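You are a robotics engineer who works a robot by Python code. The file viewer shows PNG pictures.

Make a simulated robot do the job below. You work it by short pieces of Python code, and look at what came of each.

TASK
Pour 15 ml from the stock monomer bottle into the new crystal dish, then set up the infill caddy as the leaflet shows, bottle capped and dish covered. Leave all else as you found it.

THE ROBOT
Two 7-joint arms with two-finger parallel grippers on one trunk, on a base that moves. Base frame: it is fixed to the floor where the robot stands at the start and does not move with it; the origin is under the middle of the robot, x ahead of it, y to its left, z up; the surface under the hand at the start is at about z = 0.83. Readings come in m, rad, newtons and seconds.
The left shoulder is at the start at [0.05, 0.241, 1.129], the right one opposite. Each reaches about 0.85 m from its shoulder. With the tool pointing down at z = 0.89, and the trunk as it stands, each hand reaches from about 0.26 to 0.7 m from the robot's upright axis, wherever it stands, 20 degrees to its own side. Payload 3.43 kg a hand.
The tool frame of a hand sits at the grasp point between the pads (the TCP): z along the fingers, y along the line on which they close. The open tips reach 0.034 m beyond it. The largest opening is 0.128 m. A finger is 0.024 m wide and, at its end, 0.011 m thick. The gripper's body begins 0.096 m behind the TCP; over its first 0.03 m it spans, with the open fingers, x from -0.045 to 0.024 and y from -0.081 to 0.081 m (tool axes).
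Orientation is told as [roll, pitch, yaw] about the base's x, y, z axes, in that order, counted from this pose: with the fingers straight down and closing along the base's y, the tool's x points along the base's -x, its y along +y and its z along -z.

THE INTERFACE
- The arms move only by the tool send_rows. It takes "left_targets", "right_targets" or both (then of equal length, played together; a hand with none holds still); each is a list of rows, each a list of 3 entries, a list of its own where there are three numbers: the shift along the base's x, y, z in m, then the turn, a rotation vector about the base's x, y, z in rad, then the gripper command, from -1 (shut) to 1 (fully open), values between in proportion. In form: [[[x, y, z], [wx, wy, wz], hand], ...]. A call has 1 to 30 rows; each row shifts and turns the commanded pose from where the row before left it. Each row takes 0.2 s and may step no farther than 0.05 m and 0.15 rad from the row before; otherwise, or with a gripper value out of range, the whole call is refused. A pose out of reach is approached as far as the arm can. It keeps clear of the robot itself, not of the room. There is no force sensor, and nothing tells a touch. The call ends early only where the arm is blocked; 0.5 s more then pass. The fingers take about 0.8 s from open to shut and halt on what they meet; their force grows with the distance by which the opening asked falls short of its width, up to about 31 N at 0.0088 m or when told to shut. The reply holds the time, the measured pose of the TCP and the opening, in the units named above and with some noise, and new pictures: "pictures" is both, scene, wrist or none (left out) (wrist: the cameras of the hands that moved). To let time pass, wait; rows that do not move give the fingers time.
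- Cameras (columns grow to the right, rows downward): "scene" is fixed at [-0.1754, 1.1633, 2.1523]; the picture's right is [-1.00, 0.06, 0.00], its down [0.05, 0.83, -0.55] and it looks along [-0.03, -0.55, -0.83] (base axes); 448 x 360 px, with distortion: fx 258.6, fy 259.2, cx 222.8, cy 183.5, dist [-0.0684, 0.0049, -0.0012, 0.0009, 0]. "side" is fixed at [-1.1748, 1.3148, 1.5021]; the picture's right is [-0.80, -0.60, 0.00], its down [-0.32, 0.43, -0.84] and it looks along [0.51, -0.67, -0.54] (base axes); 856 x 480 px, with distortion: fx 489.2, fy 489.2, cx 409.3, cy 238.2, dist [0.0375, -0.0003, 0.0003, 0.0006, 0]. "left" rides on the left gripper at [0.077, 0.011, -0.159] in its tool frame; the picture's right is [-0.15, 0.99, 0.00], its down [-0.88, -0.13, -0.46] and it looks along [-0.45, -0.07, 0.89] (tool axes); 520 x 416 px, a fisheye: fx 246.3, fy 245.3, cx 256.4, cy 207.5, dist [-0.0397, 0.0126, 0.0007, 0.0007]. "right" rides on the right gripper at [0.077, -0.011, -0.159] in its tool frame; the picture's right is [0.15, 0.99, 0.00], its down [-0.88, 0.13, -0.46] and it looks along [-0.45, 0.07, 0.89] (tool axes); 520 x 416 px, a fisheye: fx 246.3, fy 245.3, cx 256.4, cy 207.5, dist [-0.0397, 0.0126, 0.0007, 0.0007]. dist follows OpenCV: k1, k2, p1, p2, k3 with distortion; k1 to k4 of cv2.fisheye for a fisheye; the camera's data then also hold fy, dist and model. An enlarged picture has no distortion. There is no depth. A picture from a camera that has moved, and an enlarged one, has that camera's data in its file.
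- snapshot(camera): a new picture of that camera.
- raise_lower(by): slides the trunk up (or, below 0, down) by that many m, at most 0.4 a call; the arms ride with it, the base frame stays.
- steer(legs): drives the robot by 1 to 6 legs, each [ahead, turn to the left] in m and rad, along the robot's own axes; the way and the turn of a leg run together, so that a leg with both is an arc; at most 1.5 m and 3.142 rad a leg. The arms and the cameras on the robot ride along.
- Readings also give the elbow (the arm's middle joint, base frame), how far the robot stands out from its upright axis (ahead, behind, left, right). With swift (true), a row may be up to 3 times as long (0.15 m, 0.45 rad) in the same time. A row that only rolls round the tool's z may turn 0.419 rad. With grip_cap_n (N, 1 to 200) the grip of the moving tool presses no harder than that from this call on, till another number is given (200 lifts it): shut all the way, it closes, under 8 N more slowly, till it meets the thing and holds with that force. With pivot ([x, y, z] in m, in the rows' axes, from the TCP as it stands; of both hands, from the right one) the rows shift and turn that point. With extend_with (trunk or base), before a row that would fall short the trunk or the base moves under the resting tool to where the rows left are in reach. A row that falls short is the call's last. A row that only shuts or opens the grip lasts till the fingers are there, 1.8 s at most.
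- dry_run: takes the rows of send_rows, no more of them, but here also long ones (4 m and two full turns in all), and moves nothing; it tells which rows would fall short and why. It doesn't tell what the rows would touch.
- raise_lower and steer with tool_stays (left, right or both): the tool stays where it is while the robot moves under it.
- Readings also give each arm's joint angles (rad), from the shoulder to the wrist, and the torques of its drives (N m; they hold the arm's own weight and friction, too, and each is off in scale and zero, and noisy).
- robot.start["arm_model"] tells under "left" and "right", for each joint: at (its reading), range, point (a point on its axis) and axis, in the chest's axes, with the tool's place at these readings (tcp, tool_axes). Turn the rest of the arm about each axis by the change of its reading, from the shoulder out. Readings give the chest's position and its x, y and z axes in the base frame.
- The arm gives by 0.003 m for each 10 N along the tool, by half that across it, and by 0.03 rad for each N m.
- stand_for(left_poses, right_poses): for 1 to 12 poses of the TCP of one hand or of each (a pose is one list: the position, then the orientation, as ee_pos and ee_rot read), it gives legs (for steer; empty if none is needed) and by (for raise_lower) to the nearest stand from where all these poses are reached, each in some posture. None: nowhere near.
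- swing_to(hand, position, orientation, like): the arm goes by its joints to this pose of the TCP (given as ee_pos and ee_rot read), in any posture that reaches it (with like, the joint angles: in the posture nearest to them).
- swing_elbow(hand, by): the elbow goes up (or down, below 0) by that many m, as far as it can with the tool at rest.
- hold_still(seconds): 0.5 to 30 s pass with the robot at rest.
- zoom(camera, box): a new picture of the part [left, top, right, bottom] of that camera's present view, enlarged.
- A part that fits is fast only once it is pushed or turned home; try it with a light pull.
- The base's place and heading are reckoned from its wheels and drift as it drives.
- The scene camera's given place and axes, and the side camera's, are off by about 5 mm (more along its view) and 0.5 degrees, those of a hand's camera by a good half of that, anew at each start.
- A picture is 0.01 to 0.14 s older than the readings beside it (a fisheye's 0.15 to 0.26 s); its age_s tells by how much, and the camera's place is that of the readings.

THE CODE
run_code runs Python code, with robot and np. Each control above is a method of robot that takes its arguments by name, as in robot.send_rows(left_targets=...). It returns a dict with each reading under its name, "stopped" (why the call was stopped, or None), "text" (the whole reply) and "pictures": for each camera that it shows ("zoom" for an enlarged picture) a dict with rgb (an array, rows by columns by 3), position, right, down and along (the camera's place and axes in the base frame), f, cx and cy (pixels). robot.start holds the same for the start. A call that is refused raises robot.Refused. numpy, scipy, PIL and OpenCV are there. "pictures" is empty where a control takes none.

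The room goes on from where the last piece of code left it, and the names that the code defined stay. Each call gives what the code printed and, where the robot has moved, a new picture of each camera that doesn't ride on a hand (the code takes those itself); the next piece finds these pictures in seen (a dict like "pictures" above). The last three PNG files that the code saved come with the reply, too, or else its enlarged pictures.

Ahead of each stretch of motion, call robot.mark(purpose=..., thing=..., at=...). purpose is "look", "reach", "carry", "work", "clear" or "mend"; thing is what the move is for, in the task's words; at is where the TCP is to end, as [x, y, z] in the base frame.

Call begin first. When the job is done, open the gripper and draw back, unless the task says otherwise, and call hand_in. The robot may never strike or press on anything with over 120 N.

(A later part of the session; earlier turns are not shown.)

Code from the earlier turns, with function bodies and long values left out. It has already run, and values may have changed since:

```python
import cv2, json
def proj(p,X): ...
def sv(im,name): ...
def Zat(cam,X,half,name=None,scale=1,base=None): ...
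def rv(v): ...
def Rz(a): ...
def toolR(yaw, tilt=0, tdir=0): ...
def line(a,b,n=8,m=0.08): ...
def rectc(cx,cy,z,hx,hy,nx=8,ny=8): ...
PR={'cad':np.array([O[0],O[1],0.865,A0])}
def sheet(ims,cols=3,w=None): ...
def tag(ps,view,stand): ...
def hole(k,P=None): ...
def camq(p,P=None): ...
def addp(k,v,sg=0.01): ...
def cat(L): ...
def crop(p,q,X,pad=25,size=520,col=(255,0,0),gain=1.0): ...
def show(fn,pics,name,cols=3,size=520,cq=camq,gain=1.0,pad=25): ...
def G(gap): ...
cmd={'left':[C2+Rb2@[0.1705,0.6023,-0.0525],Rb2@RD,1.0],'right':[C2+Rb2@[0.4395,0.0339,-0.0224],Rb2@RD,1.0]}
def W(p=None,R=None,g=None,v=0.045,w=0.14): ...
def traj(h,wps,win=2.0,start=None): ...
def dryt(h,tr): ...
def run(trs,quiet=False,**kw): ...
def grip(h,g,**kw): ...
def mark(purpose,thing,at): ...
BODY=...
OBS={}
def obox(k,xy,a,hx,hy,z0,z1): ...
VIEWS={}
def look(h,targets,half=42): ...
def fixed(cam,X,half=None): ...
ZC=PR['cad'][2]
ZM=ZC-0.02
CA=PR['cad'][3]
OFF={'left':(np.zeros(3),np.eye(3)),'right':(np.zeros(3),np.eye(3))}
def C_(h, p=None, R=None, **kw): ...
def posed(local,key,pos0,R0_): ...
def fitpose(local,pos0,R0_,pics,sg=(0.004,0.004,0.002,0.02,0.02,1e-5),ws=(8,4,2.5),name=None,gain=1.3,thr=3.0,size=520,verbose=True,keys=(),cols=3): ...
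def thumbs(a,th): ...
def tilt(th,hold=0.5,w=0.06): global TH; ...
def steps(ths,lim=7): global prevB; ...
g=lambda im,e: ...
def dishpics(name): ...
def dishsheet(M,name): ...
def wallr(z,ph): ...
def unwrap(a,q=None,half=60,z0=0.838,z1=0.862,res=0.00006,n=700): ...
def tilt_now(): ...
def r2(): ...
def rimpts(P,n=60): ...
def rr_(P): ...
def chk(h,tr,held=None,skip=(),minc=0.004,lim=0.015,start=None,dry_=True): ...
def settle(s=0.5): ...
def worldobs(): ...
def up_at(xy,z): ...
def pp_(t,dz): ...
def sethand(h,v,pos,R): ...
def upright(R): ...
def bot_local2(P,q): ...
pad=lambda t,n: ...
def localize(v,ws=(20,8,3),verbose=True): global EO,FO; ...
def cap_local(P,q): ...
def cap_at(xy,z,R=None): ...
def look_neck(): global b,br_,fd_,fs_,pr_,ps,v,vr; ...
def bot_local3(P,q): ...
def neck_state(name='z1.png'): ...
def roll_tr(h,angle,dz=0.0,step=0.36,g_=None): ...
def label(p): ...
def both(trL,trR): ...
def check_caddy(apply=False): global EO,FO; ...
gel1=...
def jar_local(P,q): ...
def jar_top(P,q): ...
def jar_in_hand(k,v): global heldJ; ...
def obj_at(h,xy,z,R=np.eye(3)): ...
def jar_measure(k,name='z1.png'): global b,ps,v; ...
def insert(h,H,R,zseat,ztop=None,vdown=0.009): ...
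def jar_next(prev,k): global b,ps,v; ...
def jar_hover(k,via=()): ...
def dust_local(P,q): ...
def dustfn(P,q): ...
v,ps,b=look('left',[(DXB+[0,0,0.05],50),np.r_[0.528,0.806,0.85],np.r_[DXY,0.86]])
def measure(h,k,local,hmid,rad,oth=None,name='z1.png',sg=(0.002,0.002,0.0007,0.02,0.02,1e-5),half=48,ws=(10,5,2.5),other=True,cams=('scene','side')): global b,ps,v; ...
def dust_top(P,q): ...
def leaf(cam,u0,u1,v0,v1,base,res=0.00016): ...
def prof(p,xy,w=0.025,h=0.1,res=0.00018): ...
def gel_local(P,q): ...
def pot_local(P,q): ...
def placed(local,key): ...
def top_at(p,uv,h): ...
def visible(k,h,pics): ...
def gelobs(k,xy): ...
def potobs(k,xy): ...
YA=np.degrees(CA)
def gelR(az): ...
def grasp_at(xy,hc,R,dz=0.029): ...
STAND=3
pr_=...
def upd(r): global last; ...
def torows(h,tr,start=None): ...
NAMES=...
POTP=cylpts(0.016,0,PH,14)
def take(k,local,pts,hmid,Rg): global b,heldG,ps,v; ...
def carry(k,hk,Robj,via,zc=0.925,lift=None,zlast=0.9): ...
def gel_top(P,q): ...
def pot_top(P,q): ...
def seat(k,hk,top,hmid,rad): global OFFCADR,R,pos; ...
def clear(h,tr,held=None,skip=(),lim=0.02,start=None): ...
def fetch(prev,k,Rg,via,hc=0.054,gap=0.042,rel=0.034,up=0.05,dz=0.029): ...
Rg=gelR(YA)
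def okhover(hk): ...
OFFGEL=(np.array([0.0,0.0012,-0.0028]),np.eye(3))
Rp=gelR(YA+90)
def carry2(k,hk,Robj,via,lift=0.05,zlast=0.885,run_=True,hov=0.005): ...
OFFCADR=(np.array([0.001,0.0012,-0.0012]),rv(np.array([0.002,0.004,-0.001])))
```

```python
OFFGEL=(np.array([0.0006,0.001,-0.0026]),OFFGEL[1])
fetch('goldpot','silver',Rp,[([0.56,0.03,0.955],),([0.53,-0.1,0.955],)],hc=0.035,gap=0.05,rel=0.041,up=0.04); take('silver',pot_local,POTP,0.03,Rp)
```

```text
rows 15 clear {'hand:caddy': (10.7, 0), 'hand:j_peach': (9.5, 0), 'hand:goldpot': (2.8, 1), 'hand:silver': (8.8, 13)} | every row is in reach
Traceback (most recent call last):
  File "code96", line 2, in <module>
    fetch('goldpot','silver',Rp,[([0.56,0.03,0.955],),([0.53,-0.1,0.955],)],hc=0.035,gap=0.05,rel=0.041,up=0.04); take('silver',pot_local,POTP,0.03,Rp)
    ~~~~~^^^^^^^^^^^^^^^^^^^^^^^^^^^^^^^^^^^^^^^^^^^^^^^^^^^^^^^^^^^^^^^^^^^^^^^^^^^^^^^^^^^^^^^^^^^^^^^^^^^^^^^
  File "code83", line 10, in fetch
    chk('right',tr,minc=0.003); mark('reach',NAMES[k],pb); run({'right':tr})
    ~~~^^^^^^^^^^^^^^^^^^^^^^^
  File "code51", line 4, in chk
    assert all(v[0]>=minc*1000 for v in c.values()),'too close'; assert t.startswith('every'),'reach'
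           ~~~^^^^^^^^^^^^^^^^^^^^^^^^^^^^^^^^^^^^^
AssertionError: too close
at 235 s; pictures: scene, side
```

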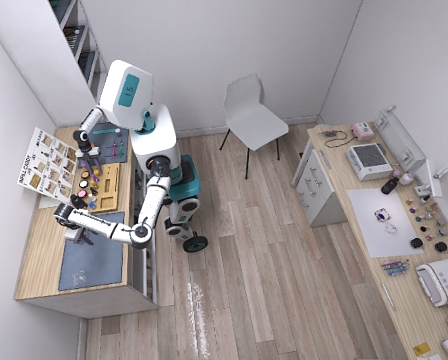

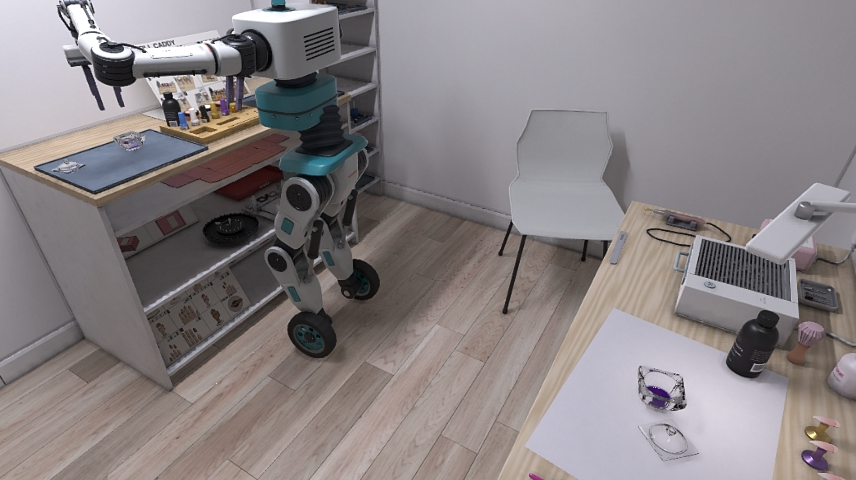

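```python
def fetch(prev,k,Rg,via,hc=0.054,gap=0.042,rel=0.034,up=0.05,dz=0.029,g1=None):
    p0,R0_,g0=cmd['right']; mark('clear',NAMES[prev],p0+[0,0,up])
    if abs(g0-G(rel))>1e-6: grip('right',G(rel),quiet=True)
    OFF['right']=OFFGEL; pb=grasp_at(PR['p_'+k],hc,Rg,dz)
    tr=traj('right',[W(p0+[0,0,up]-0.012*R0_[:,2],v=0.03,g=None if g1 is None else G(g1))]+[W(*w_) for w_ in via]+[C_('right',pb-0.045*Rg[:,2]+[0,0,0.03],Rg,g=G(gap)),C_('right',pb-0.025*Rg[:,2],v=0.03),C_('right',pb,v=0.02)])
    chk('right',tr,minc=0.0025); mark('reach',NAMES[k],pb); run({'right':tr})
fetch('goldpot','silver',Rp,[([0.56,0.03,0.955],),([0.53,-0.1,0.955],)],hc=0.035,gap=0.05,rel=0.041,up=0.04,g1=0.046); take('silver',pot_local,POTP,0.03,Rp)
vS=v; bS=b
sv(g(b['rgb'],1.2) if False else b['rgb'],'z4.png')
```

```text
rows 15 clear {'hand:caddy': (10.7, 0), 'hand:j_peach': (7.7, 1), 'hand:goldpot': (4.3, 0), 'hand:silver': (8.8, 13)} | every row is in reach
t 238.0 right pos [ 0.4764 -0.1819  0.8995] err mm [ 1.6  3.  -0.3] mrad [-4.6  4.4 -1.1] gap 0.0499 
   q [1.192, 1.831, -1.433, 1.922, 1.901, -1.267, -1.419] tau [3.39, 5.92, 6.7, -0.75, 0.25, 0.1, -0.22] chest z 1.1721
t 238.9 right pos [ 0.4769 -0.182   0.8998] err mm [ 2.1  2.9 -0. ] mrad [-4.6  4.4 -1.1] gap 0.0309 
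   q [1.192, 1.829, -1.431, 1.92, 1.901, -1.269, -1.419] tau [3.05, 4.61, 6.32, -0.68, 0.26, 0.12, -0.32] chest z 1.1721
r57 n 0 med -1.00 view corr [0. 0. 0. 0. 0. 0.] | tool-cmd mm [ 1.99  3.63 -0.65] mrad [-4.   3.8  0.1]
silver moved [ 1.5  3.9  0.2 -0.9 -8.5  0. ] in tool [ 9.9 -0.5 64.4]
at 239 s; pictures: scene, side, z2.png, z4.png
```

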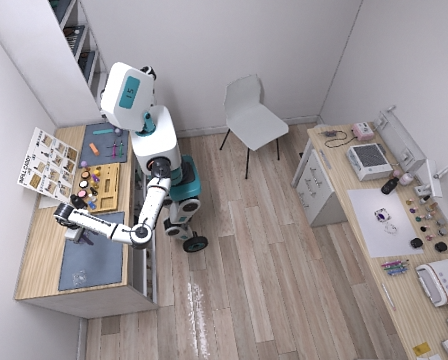

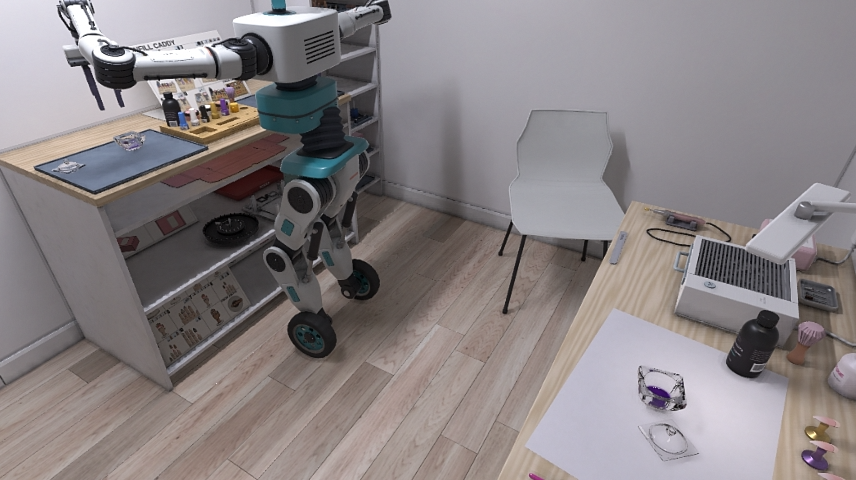

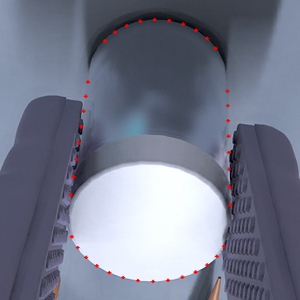

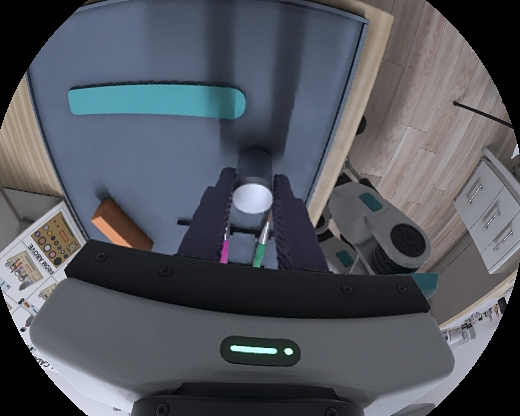

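```python
fpts=[np.array([0.505,-0.228,ZM]),np.array([0.585,-0.221,ZM]),np.array([0.665,-0.214,ZM])]
fS=[Zat('right',X,45,base=bS) for X in fpts]+[Zat('right',np.array([0.635,-0.06,ZM+0.017]),50,base=bS),Zat('right',np.array([0.465,-0.1,0.85]),44,base=bS)]
tag(fS,vS,STAND)
fsc=fixed('scene',fpts[1],37); bsc=fixed('scene',np.array([0.625,-0.043,ZM+0.017]),37); brsc=fixed('scene',np.array([0.465,-0.04,0.85]),37)
print([p['rgb'].shape for p in fS+[fsc]])
sv(sheet([cv2.resize(p['rgb'],(520,520)) for p in fS],3),'z1.png')
sv(np.hstack([cv2.resize(p['rgb'],None,fx=1.4,fy=1.4,interpolation=cv2.INTER_CUBIC) for p in [fsc,bsc,brsc]]),'z2.png')
```

```text
[(520, 520, 3), (520, 520, 3), (520, 520, 3), (520, 520, 3), (520, 520, 3), (358, 448, 3)]
at 239 s; pictures: z1.png, z2.png
```

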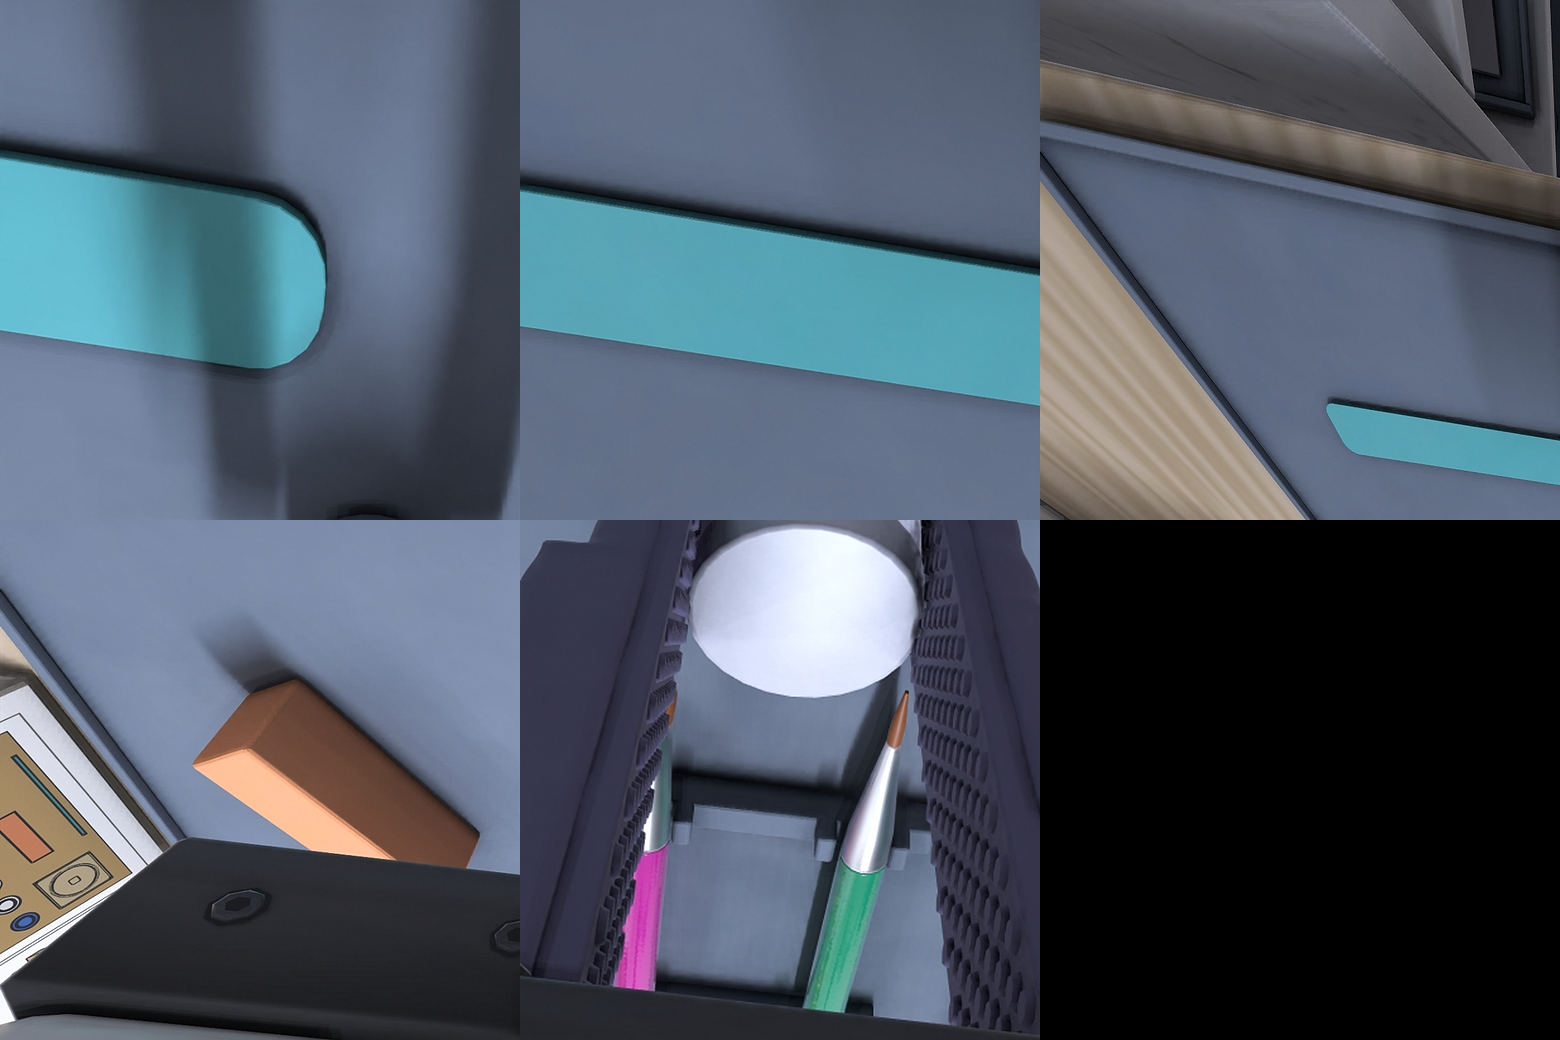

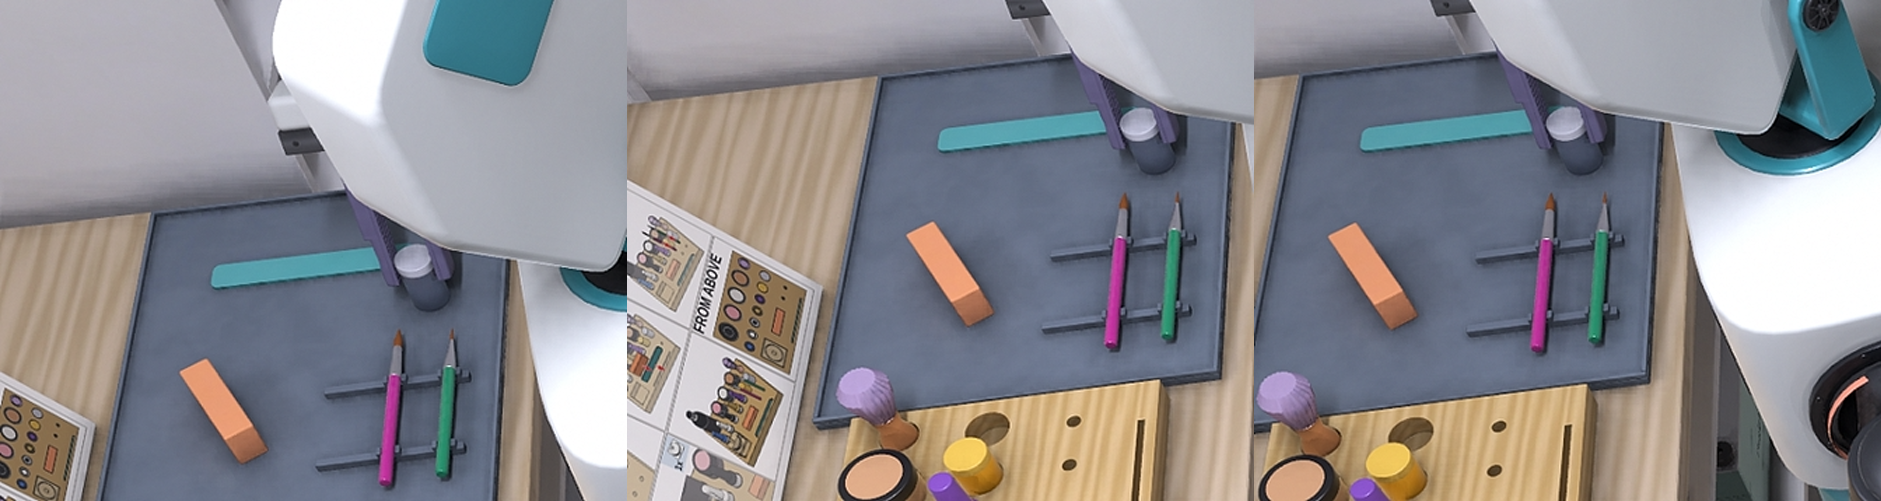

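```python
OFFCADR=(np.array([0.0018,0.0004,-0.0022]),rv(np.array([0.002,0.003,0.001])))
carry2('silver','p2',np.eye(3),[(0.53,-0.09,0.888,0),(0.555,0.02,0.885,0)],lift=0.045,zlast=0.878)
pos,R=measure('right','p2',pot_local,0.026,0.0172,other=False)
```

```text
rows 12 clear {'held:caddy': (4.9, 11)} | every row is in reach
t 242.3 right pos [0.5581 0.1208 0.9263] err mm [0.6 2.9 0.1] mrad [1.8 2.8 2.2] gap 0.0309 
   q [1.326, 0.97, -1.337, 1.89, 1.618, -1.382, -0.536] tau [11.72, 1.73, 6.59, 0.09, 0.1, 0.33, -0.25] chest z 1.1724
r58 n 91 med 0.46 view corr [ 0.7 -3.  -1.2  1.3 -4.2 -0.5] | tool-cmd mm [ 1.9  -0.31 -1.58] mrad [ 1.7  0.6 -1.1]
predicted [ 0.28 -0.73  5.62] fitted [ 0.38 -1.01  6.07] axis [-0.0052 -0.0052  1.    ]
at 243 s; pictures: scene, side, z1.png
```

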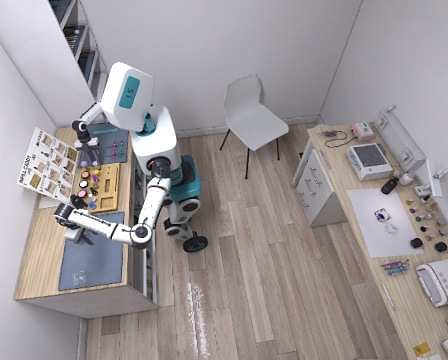

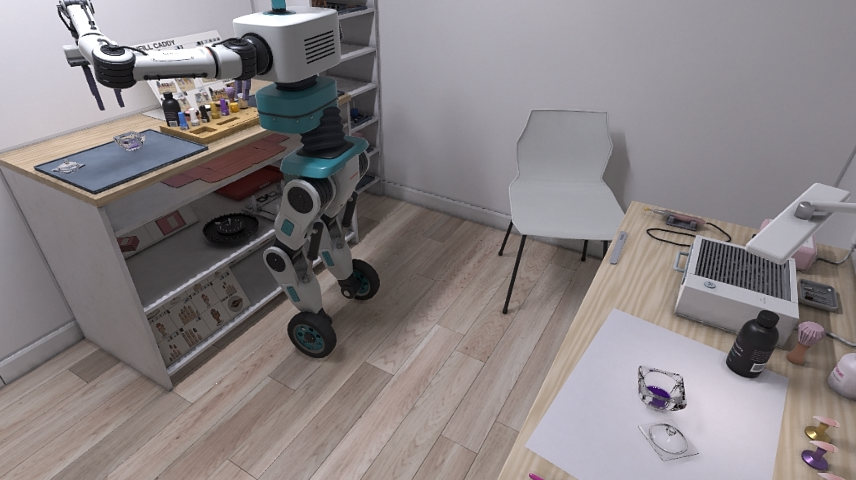

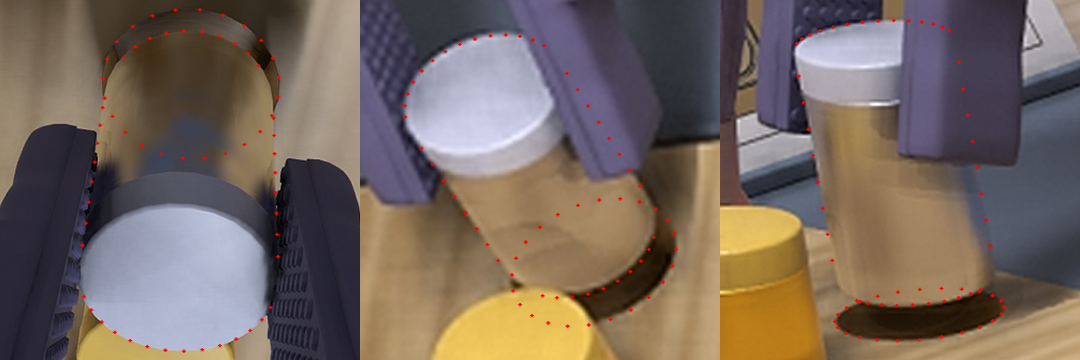

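```python
okhover('p2'); seat('silver','p2',pot_top,0.035,0.0172)
```

```text
t 244.0 right pos [0.5599 0.1229 0.9001] err mm [2.5 3.5 0.4] mrad [-3.  -2.3  0.5] gap 0.0309 
   q [1.281, 0.955, -1.358, 1.873, 1.571, -1.342, -0.543] tau [11.18, 1.88, 6.39, -0.22, 0.2, 0.4, -0.29] chest z 1.1724
r59 n 89 med 0.45 view corr [ 0.2 -1.9 -3.6  0.6 -2.1 -1.4] | tool-cmd mm [ 2.78  0.52 -1.19] mrad [-1.  -3.5 -1.8]
predicted [  1.15   0.67 -20.05] fitted [  1.06   0.51 -20.1 ] axis [-0.0004  0.0071  1.    ]
at 244 s; pictures: scene, side, z3.png
```

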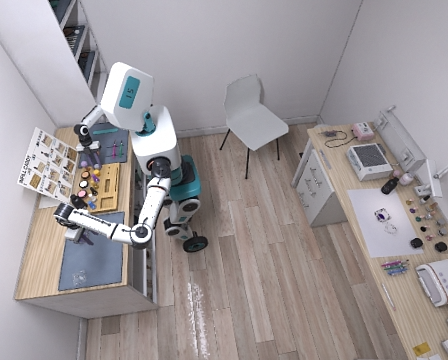

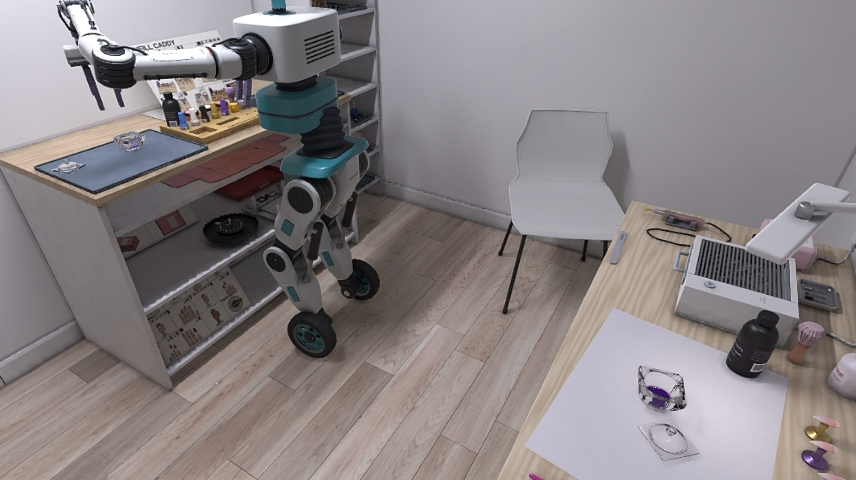

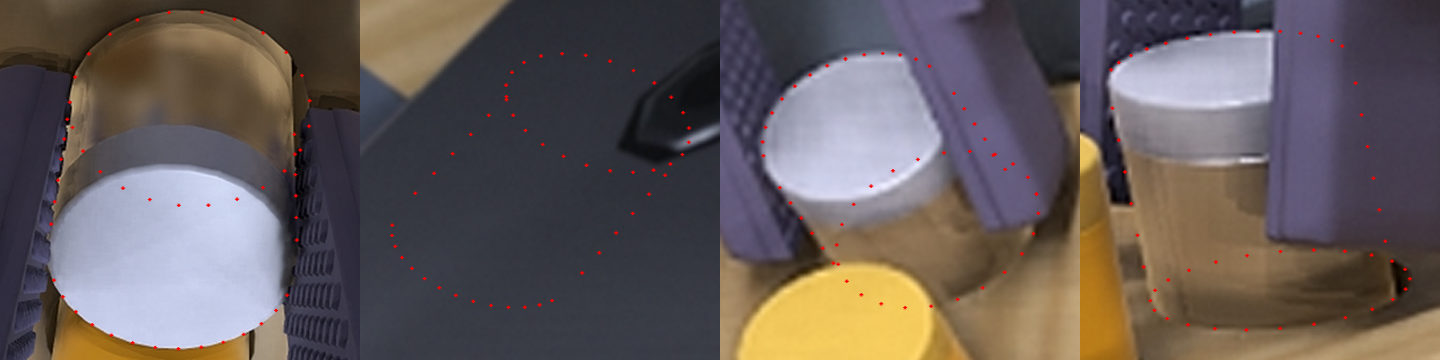

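```python
def boxedges(q,hx,hy,z0,z1,n=(10,4,4),bev=0.0):
    c=q['position']; L=[]
    vis={('x',1):c[0]>hx,('x',-1):c[0]<-hx,('y',1):c[1]>hy,('y',-1):c[1]<-hy,('z',1):c[2]>z1,('z',-1):c[2]<z0}
    zz={1:z1,-1:z0}
    for s in(1,-1):
        for t in(1,-1):
            if vis[('y',s)] or vis[('z',t)]: L.append(line((-hx,s*hy,zz[t]),(hx,s*hy,zz[t]),n[0]))
            if vis[('x',s)] or vis[('z',t)]: L.append(line((s*hx,-hy,zz[t]),(s*hx,hy,zz[t]),n[1],0.15))
            if vis[('x',s)] or vis[('y',t)]: L.append(line((s*hx,t*hy,z0),(s*hx,t*hy,z1),n[2],0.15))
    return cat(L)
addp('buf',[0.0475,0.0127,0.034],0.002)
def buf_local(P,q):
    hx,hy,hz=P['buf']; return boxedges(q,hx,hy,0,hz)
def seeing(X,pool,marg=20):
    out=[]
    for p in pool:
        if 'rgb' not in p: continue
        q=camq(p); d=np.asarray(X)-q['position']
        if d@q['along']<=0: continue
        uv=proj(q,X); H_,W_=p['rgb'].shape[:2]
        if marg<uv[0]<W_-marg and marg<uv[1]<H_-marg: out.append((p['f']/np.linalg.norm(d),p))
    return [p for _,p in sorted(out,key=lambda t:-t[0])]
pool=list(gel1)+list(pr_)+[p for vv in VIEWS.values() for p in vv['ps']+[vv['base']]]+fS
pool=[p for p in pool if 'view' in p]
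Xb=np.array([0.625,-0.043,ZM+0.017]); cand=seeing(Xb,pool); print([(p['view'],int(p['f'])) for p in cand])
fn=posed(buf_local,'o',np.array([0.625,-0.043,ZM]),Rz(np.radians(-55))); addp('o',np.zeros(6),0.01)
show(fn,[bsc]+cand[:11],'z1.png',4,400,gain=1.2)
```

```text
[('r37', 1308), ('r37', 1308), ('r25', 1448), ('r25', 1448), ('r57', 781), ('l2', 728), ('r39', 246), ('l38', 807), ('l2', 682), ('l1', 754), ('r48', 246), ('l28', 764), ('l38', 669), ('r37', 250), ('r37', 250), ('l38', 668), ('r37', 246), ('r57', 246), ('r37', 242), ('r37', 242), ('l36', 246), ('r37', 226), ('r37', 226), ('l35', 246), ('l33', 246), ('r53', 246), ('r54', 246), ('l32', 246), ('r52', 246), ('r54', 233), ('r50', 246), ('r49', 246), ('r45', 246), ('l30', 246), ('r24', 246), ('r25', 246), ('r51', 246), ('l29', 246), ('r46', 246), ('r51', 231), ('r45', 224), ('r51', 220), ('l27', 246), ('l26', 246), ('r3', 246), ('l22', 246), ('l7', 246), ('l6', 246), ('l23', 246), ('l2', 246), ('l1', 246), ('l38', 246)]
at 244 s; pictures: z1.png
```

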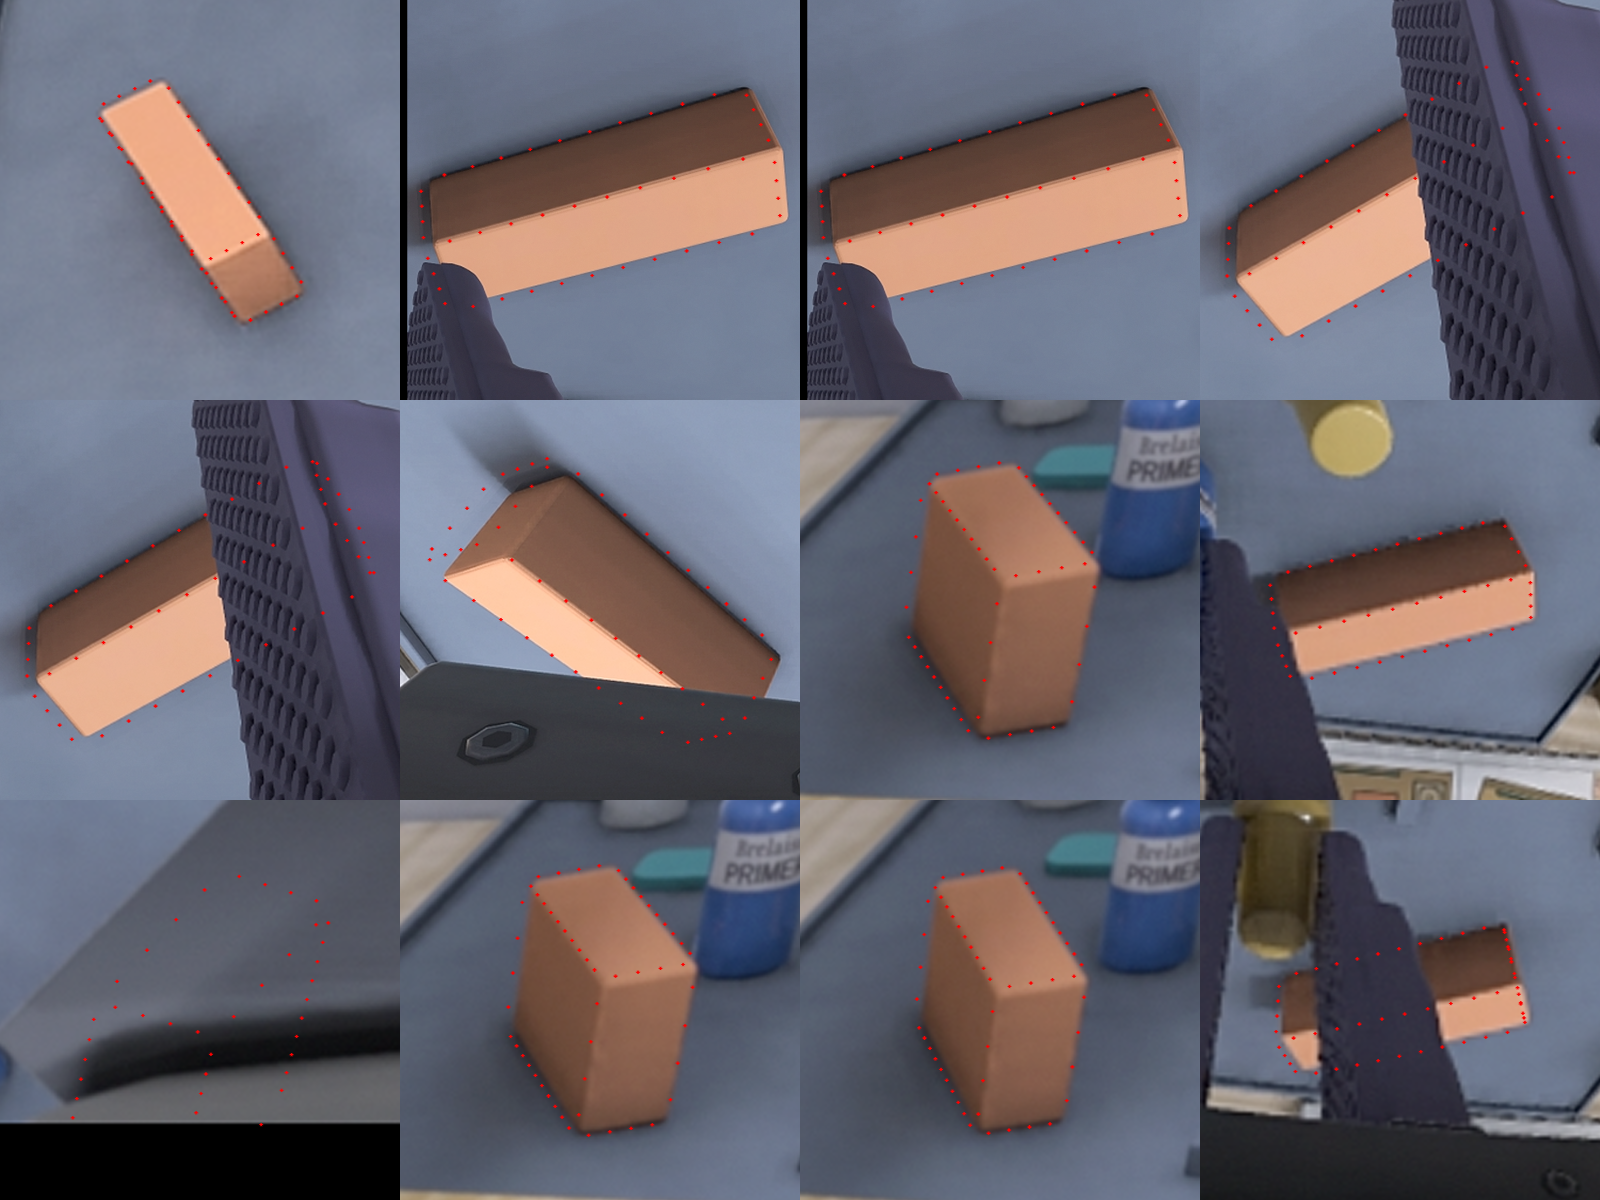

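```python
bp=[bsc,cand[0],cand[2],cand[5],cand[6],cand[9]]
posB,RB=fitpose(buf_local,np.array([0.624,-0.041,ZM]),Rz(np.radians(-55)),bp,sg=(0.004,0.004,0.0003,1e-5,1e-5,0.05),ws=(12,8,4,2.5),keys=['buf'],name='z1.png',size=500)
azB=np.degrees(np.arctan2(RB[1,0],RB[0,0])); print(posB,azB,PR['buf']*[2,2,1])
print([k for k in PR if not k.startswith('v_')])
```

```text
n 282 med 0.53 inl 0.89
   o [-0.001  -0.0003  0.0003 -0.     -0.     -0.0111] [0.     0.     0.0001 0.     0.     0.0013]
   buf [0.0472 0.0124 0.0326] [0.0001 0.     0.0001]
[ 0.623  -0.0413  0.835 ] -55.63659627110477 [0.0943 0.0248 0.0326]
['cad', 'h_bottle', 'h_pink', 'h_white', 'h_peach', 'h_dust', 'h_g1', 'h_g2', 'h_g3', 'h_g4', 'h_g5', 'h_p1', 'h_p2', 'h_b1', 'h_b2', 'r_dish', 'r_buffer', 'r_slot', 'r_outer', 'j_peach', 'j_white', 'j_pink', 'jar', 'c_scene', 'c_side', 'c_left', 'c_right', 'd_0', 'd_1', 'fing', 'jarb', 'bot', 'dep', 'dish', 'disc', 'dsq', 'cap', 'o', 'rin', 'db', 'gel', 'pot', 'p_gold', 'p_silver', 'p_blue', 'p_black', 'p_purple', 'p_whiteg', 'p_goldpot', 'd_3', 'buf']
at 244 s; pictures: z1.png
```

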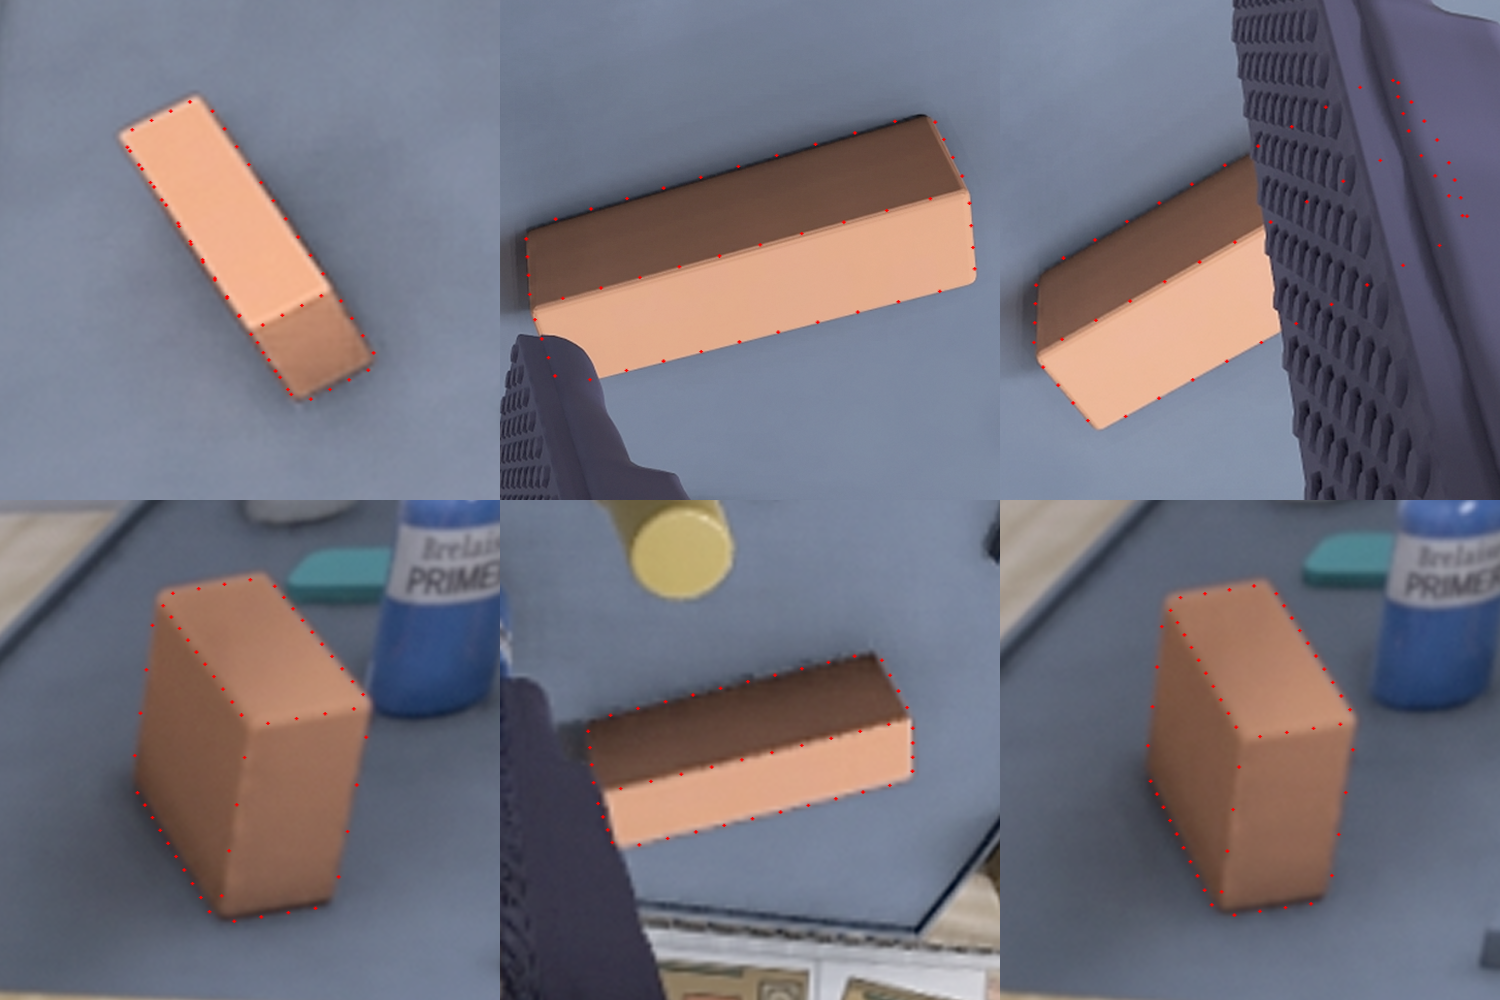

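```python
print(PR['r_buffer'],PR['r_slot'],PR['r_dish'],PR['h_b1'],PR['dep'],PR['cad'],PR['r_outer'])
pool=list(gel1)+list(pr_)+[p for vv in VIEWS.values() for p in vv['ps']+[vv['base']]]+fS
pool=[p for p in pool if 'view' in p]
Rc=Rz(CA)
def pocket(k,d):
    H=hole(k); r=PR['r_'+k]; hx,hy=r[2],r[3]
    X1=rectc(0,0,0,hx,hy,5,12)[0]@Rc.T+H; return np.vstack([X1,X1-[0,0,d]])
ims=[]
for k in ['buffer','dish']:
    cand=seeing(hole(k),pool,60); print([(p['view'],int(p['f'])) for p in cand[:12]])
    for p in cand[:8]: ims.append(crop(p,camq(p),pocket(k,0.02),15,450,gain=1.6))
sv(sheet(ims,4),'z1.png')
```

```text
[-0.055   0.      0.0138  0.0488] [-0.108  -0.04    0.0028  0.0911] [-0.062   0.12    0.0365  0.0366] [-0.055  -0.095   0.0056] [0.0196] [0.533  0.2679 0.8546 0.0928] [0.     0.     0.12   0.1701]
[('r50', 1108), ('r53', 1049), ('r47', 1020), ('r49', 1077), ('r56', 1383), ('r55', 1410), ('r52', 1023), ('r46', 996), ('r44', 870), ('r59', 1335), ('r58', 1391), ('l30', 994)]
[('l22', 1416), ('l23', 1159), ('r9', 841), ('l20', 1317), ('r17', 775), ('r13', 775), ('r15', 775), ('r19', 774), ('r11', 768), ('r21', 763), ('r8', 775), ('l6', 873)]
at 244 s; pictures: z1.png
```

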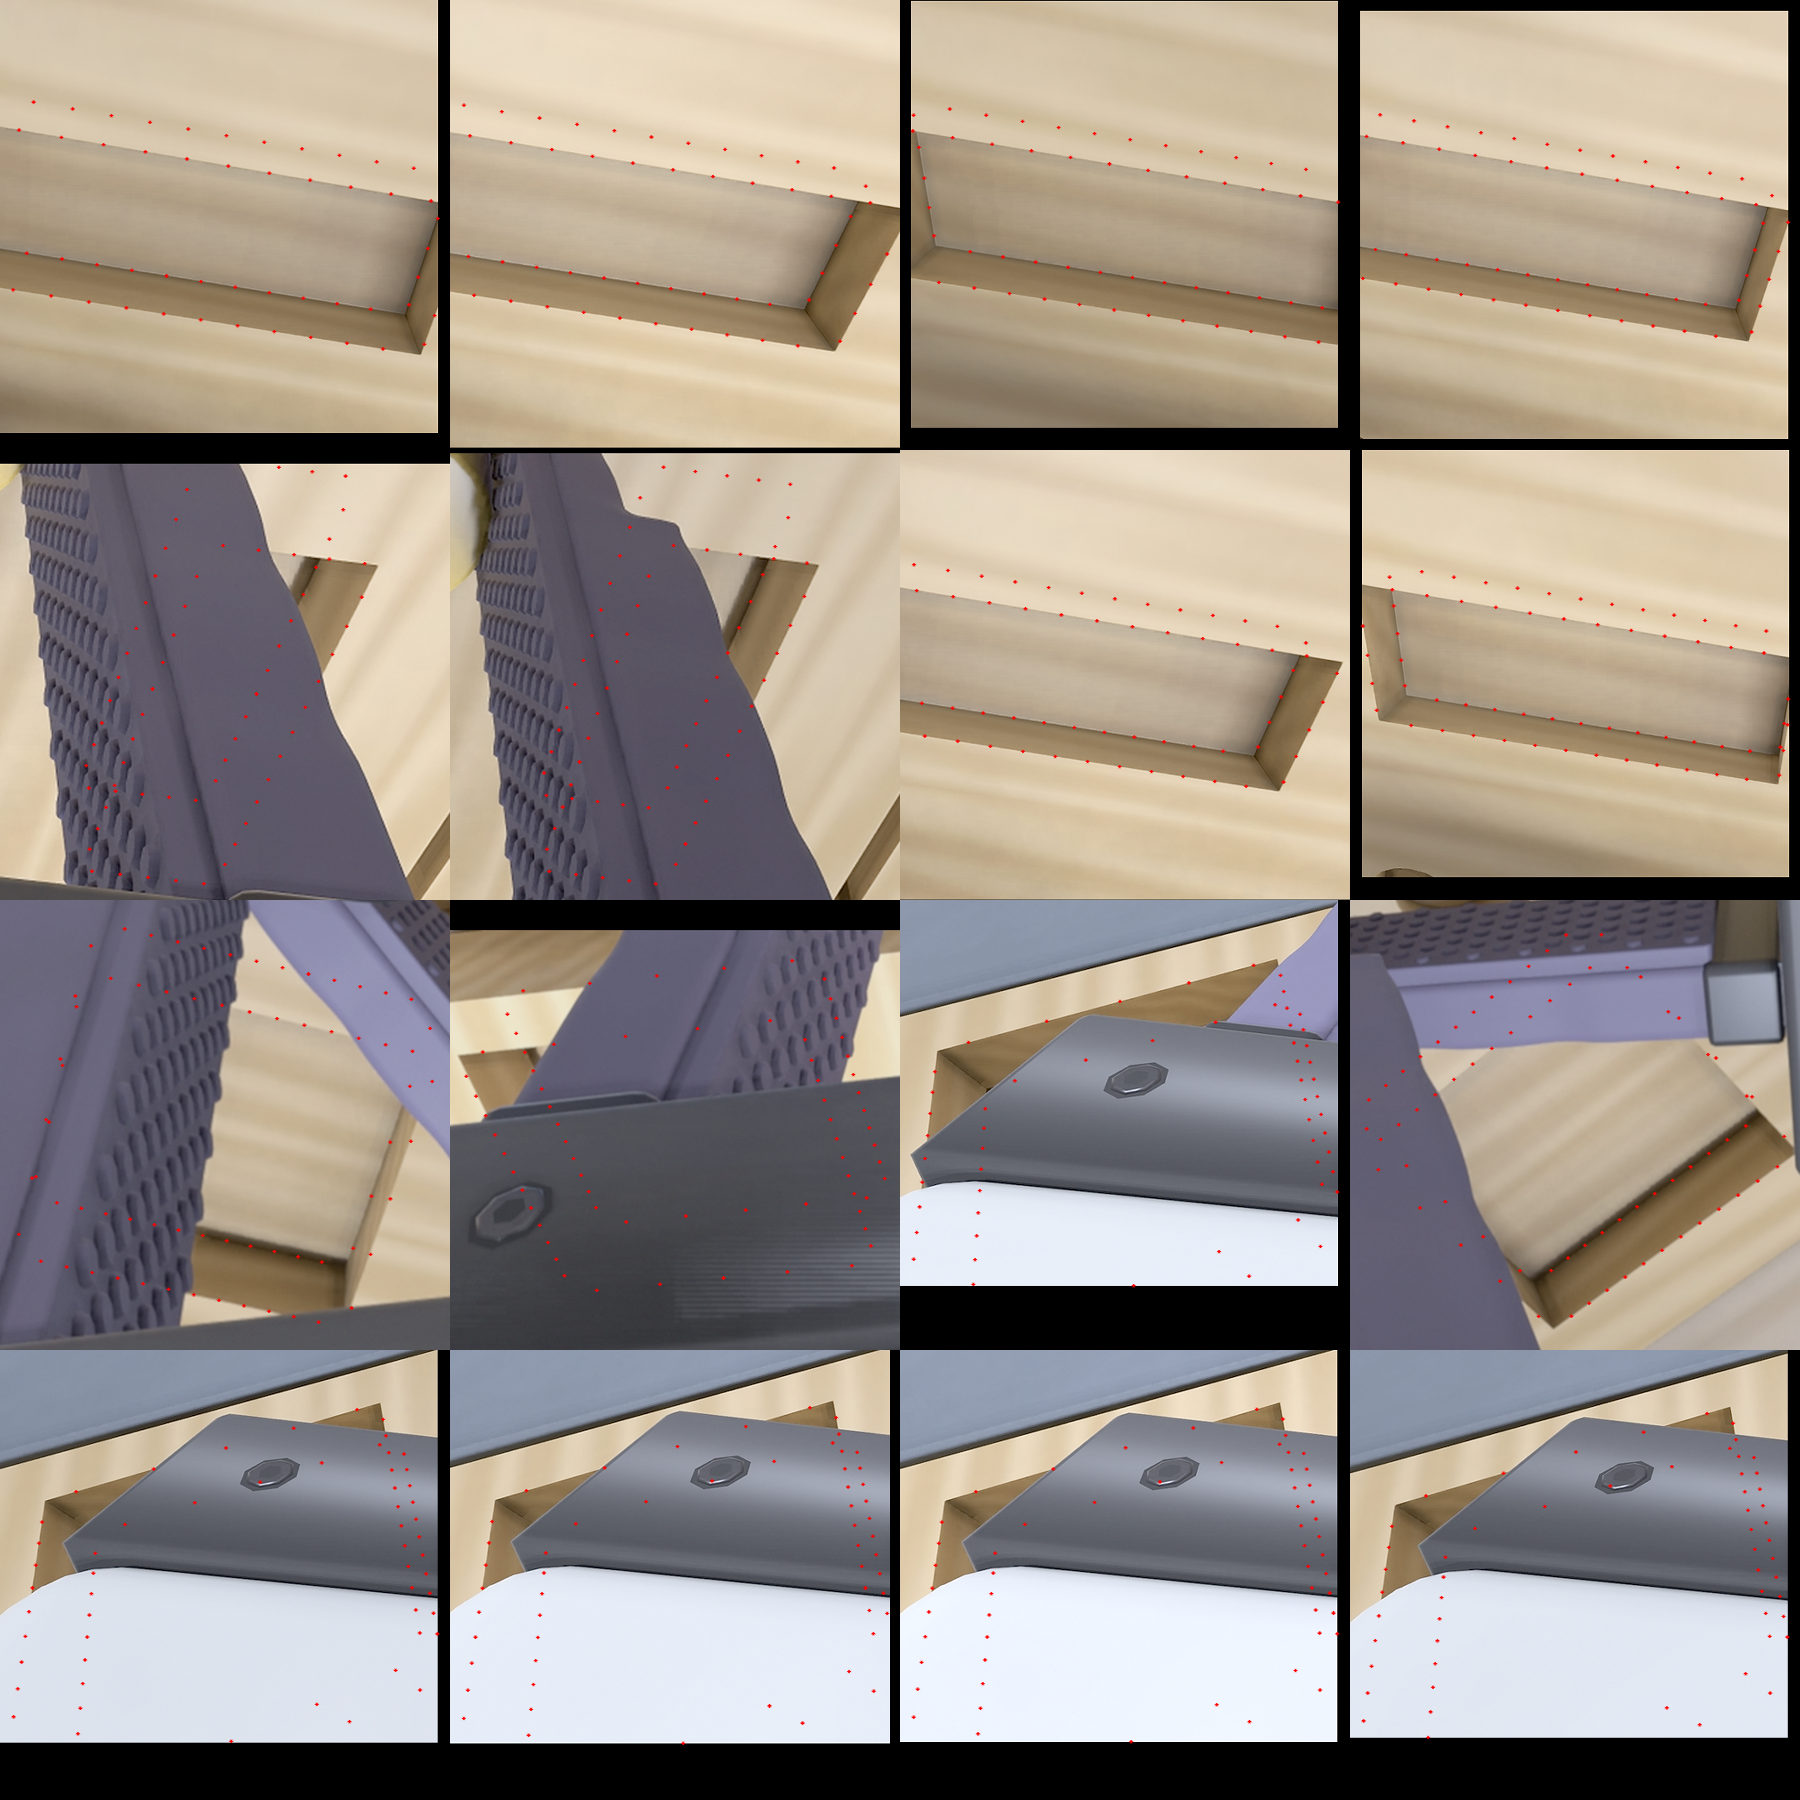

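```python
print(PR['fing'], BODY.min(0),BODY.max(0), OBS['leaflet'])
for j in robot.start['arm_model']['right']['joints'] if 'joints' in robot.start['arm_model']['right'] else []: print(j['range'])
print(robot.start['arm_model']['right'].keys() if isinstance(robot.start['arm_model']['right'],dict) else type(robot.start['arm_model']['right']))
```

```text
[ 0.0339  0.0117 -0.0116  0.0002] [-0.045 -0.067 -0.28 ] [ 0.102  0.067 -0.095] [('l', array([0.7169, 0.1609]), (np.float64(0.09027573772484651), np.float64(0.2129640086664583), np.float64(0.5962776536446328)), np.float64(0.8363511155840969), np.float64(1.0976090961694578))]
dict_keys(['at', 'range', 'point', 'axis', 'slides', 'tcp', 'tool_axes'])
at 244 s; pictures: none, as the robot has not moved
```

```python
print(np.round(robot.start['arm_model']['right']['range'],2)); print(np.round(robot.start['arm_model']['left']['range'],2))
print(np.unique(np.round(BODY,3)[:,2])); 
TIP=0.0339
RtB=toolR(azB+180); hB=0.0222
pB=np.r_[posB[:2],ZM+hB+TIP]
obox('buffer',posB[:2],np.radians(azB),0.0475,0.0125,ZM,ZM+0.033)
p0,R0_,g0=cmd['right']; OFF['right']=(np.array([0.0012,0.0012,-0.002]),rv(np.array([0,0.003,0.])))
st=[p0,R0_,G(0.041)]
trB=traj('right',[W(p0+[0,0,0.04]-0.012*R0_[:,2],v=0.03,g=G(0.046)),W([0.585,0.04,0.955],toolR(YA+100,12,YA+100)),C_('right',pB+[0,0,0.045],RtB,g=G(0.046)),C_('right',pB+[0,0,0.018],v=0.03),C_('right',pB,v=0.02)],start=st)
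chk('right',trB,start=st,minc=0.002,lim=0.04)
```

```text
[[-1.15  2.97]
 [-0.4   2.57]
 [-2.57  2.57]
 [ 0.03  2.51]
 [-2.86  2.86]
 [-2.01  2.01]
 [-3.    3.  ]]
[[-1.15  2.97]
 [-0.4   2.57]
 [-2.57  2.57]
 [ 0.03  2.51]
 [-2.86  2.86]
 [-2.01  2.01]
 [-3.    3.  ]]
[-0.28  -0.265 -0.25  -0.235 -0.22  -0.206 -0.191 -0.19  -0.182 -0.176 -0.173 -0.165 -0.161 -0.156 -0.148 -0.146 -0.137 -0.129 -0.12  -0.112 -0.104 -0.095]
rows 10 clear {'hand:bench': (29.5, 9), 'hand:caddy': (10.1, 0), 'hand:j_peach': (26.7, 0), 'hand:dust': (7.9, 1), 'hand:goldpot': (23.7, 0), 'hand:silver': (5.2, 0), 'hand:buffer': (10.4, 8), 'hand:matR': (21.5, 9)} | every row is in reach
at 244 s; pictures: scene, side
```

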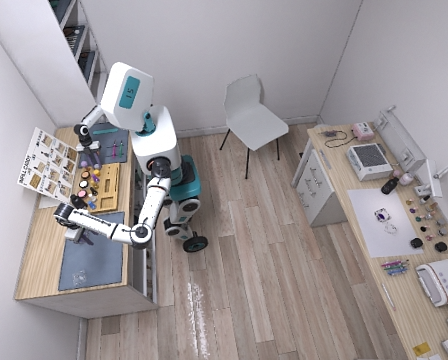

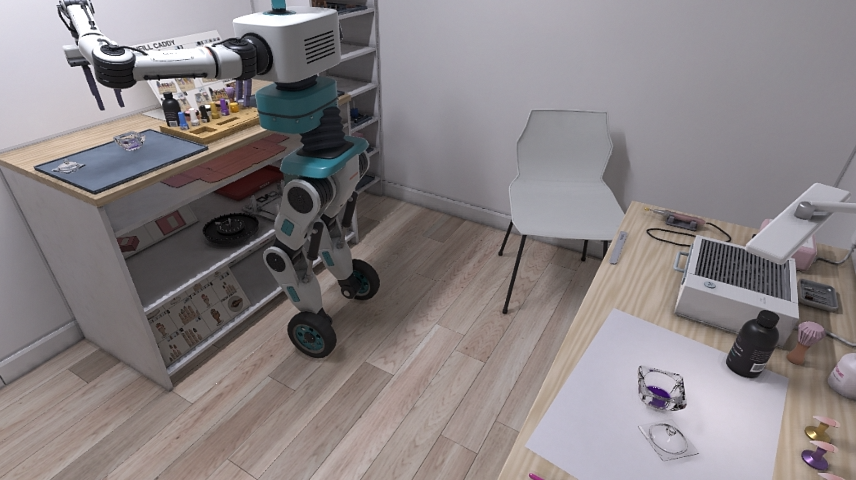

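```python
print(dryt('right',trB+traj('right',[W(pB+[0,0,0.05]),W([0.55,0.05,0.95],toolR(YA+100)),W([0.49,0.17,0.94],toolR(YA+90)),W(hole('buffer')+[0,0,0.065]),W(hole('buffer')+[0,0,0.038])],start=trB[-1])))
mark('clear','silver glitter pot',p0+[0,0,0.04]); grip('right',G(0.041),quiet=True)
mark('reach','buffer',pB); run({'right':trB}); settle()
v,ps,b=look('right',[(posB+[0,0,0.02],60),hole('b2'),hole('p2'),hole('slot')]); Pt,Rt=localize(v,ws=(12,6,3))
fnB=posed(buf_local,'o',posB,RB); PR['o']=np.zeros(6)
sc_=fixed('scene',posB+[0,0,0.02],30)
tips=np.array([[x,y,TIP] for x in(-0.0116,0.0116) for y in(-0.023,0.023,-0.034,0.034)])@Rt.T+Pt
sv(np.hstack([crop(p,camq(p),np.vstack([fnB(PR,camq(p))[0],tips]),15,520,gain=1.2) for p in [ps[0],sc_,b]]),'z1.png'); print('tip height',Pt[2]-TIP-ZM)
```

```text
every row is in reach
t 247.7 right pos [ 0.6234 -0.039   0.8921] err mm [ 1.5  3.5 -0.6] mrad [-6.9  4.3 -1.6] gap 0.0458 
   q [1.312, 1.08, -1.374, 1.658, 1.442, -1.553, -1.365] tau [11.39, 2.98, 6.64, 0.07, 0.03, 0.14, -0.24] chest z 1.175
r60 n 0 med -1.00 view corr [0. 0. 0. 0. 0. 0.] | tool-cmd mm [ 2.28  3.91 -1.09] mrad [-8.3  1.3 -2.6]
tip height 0.023105289621564884
at 248 s; pictures: scene, side, z1.png
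```

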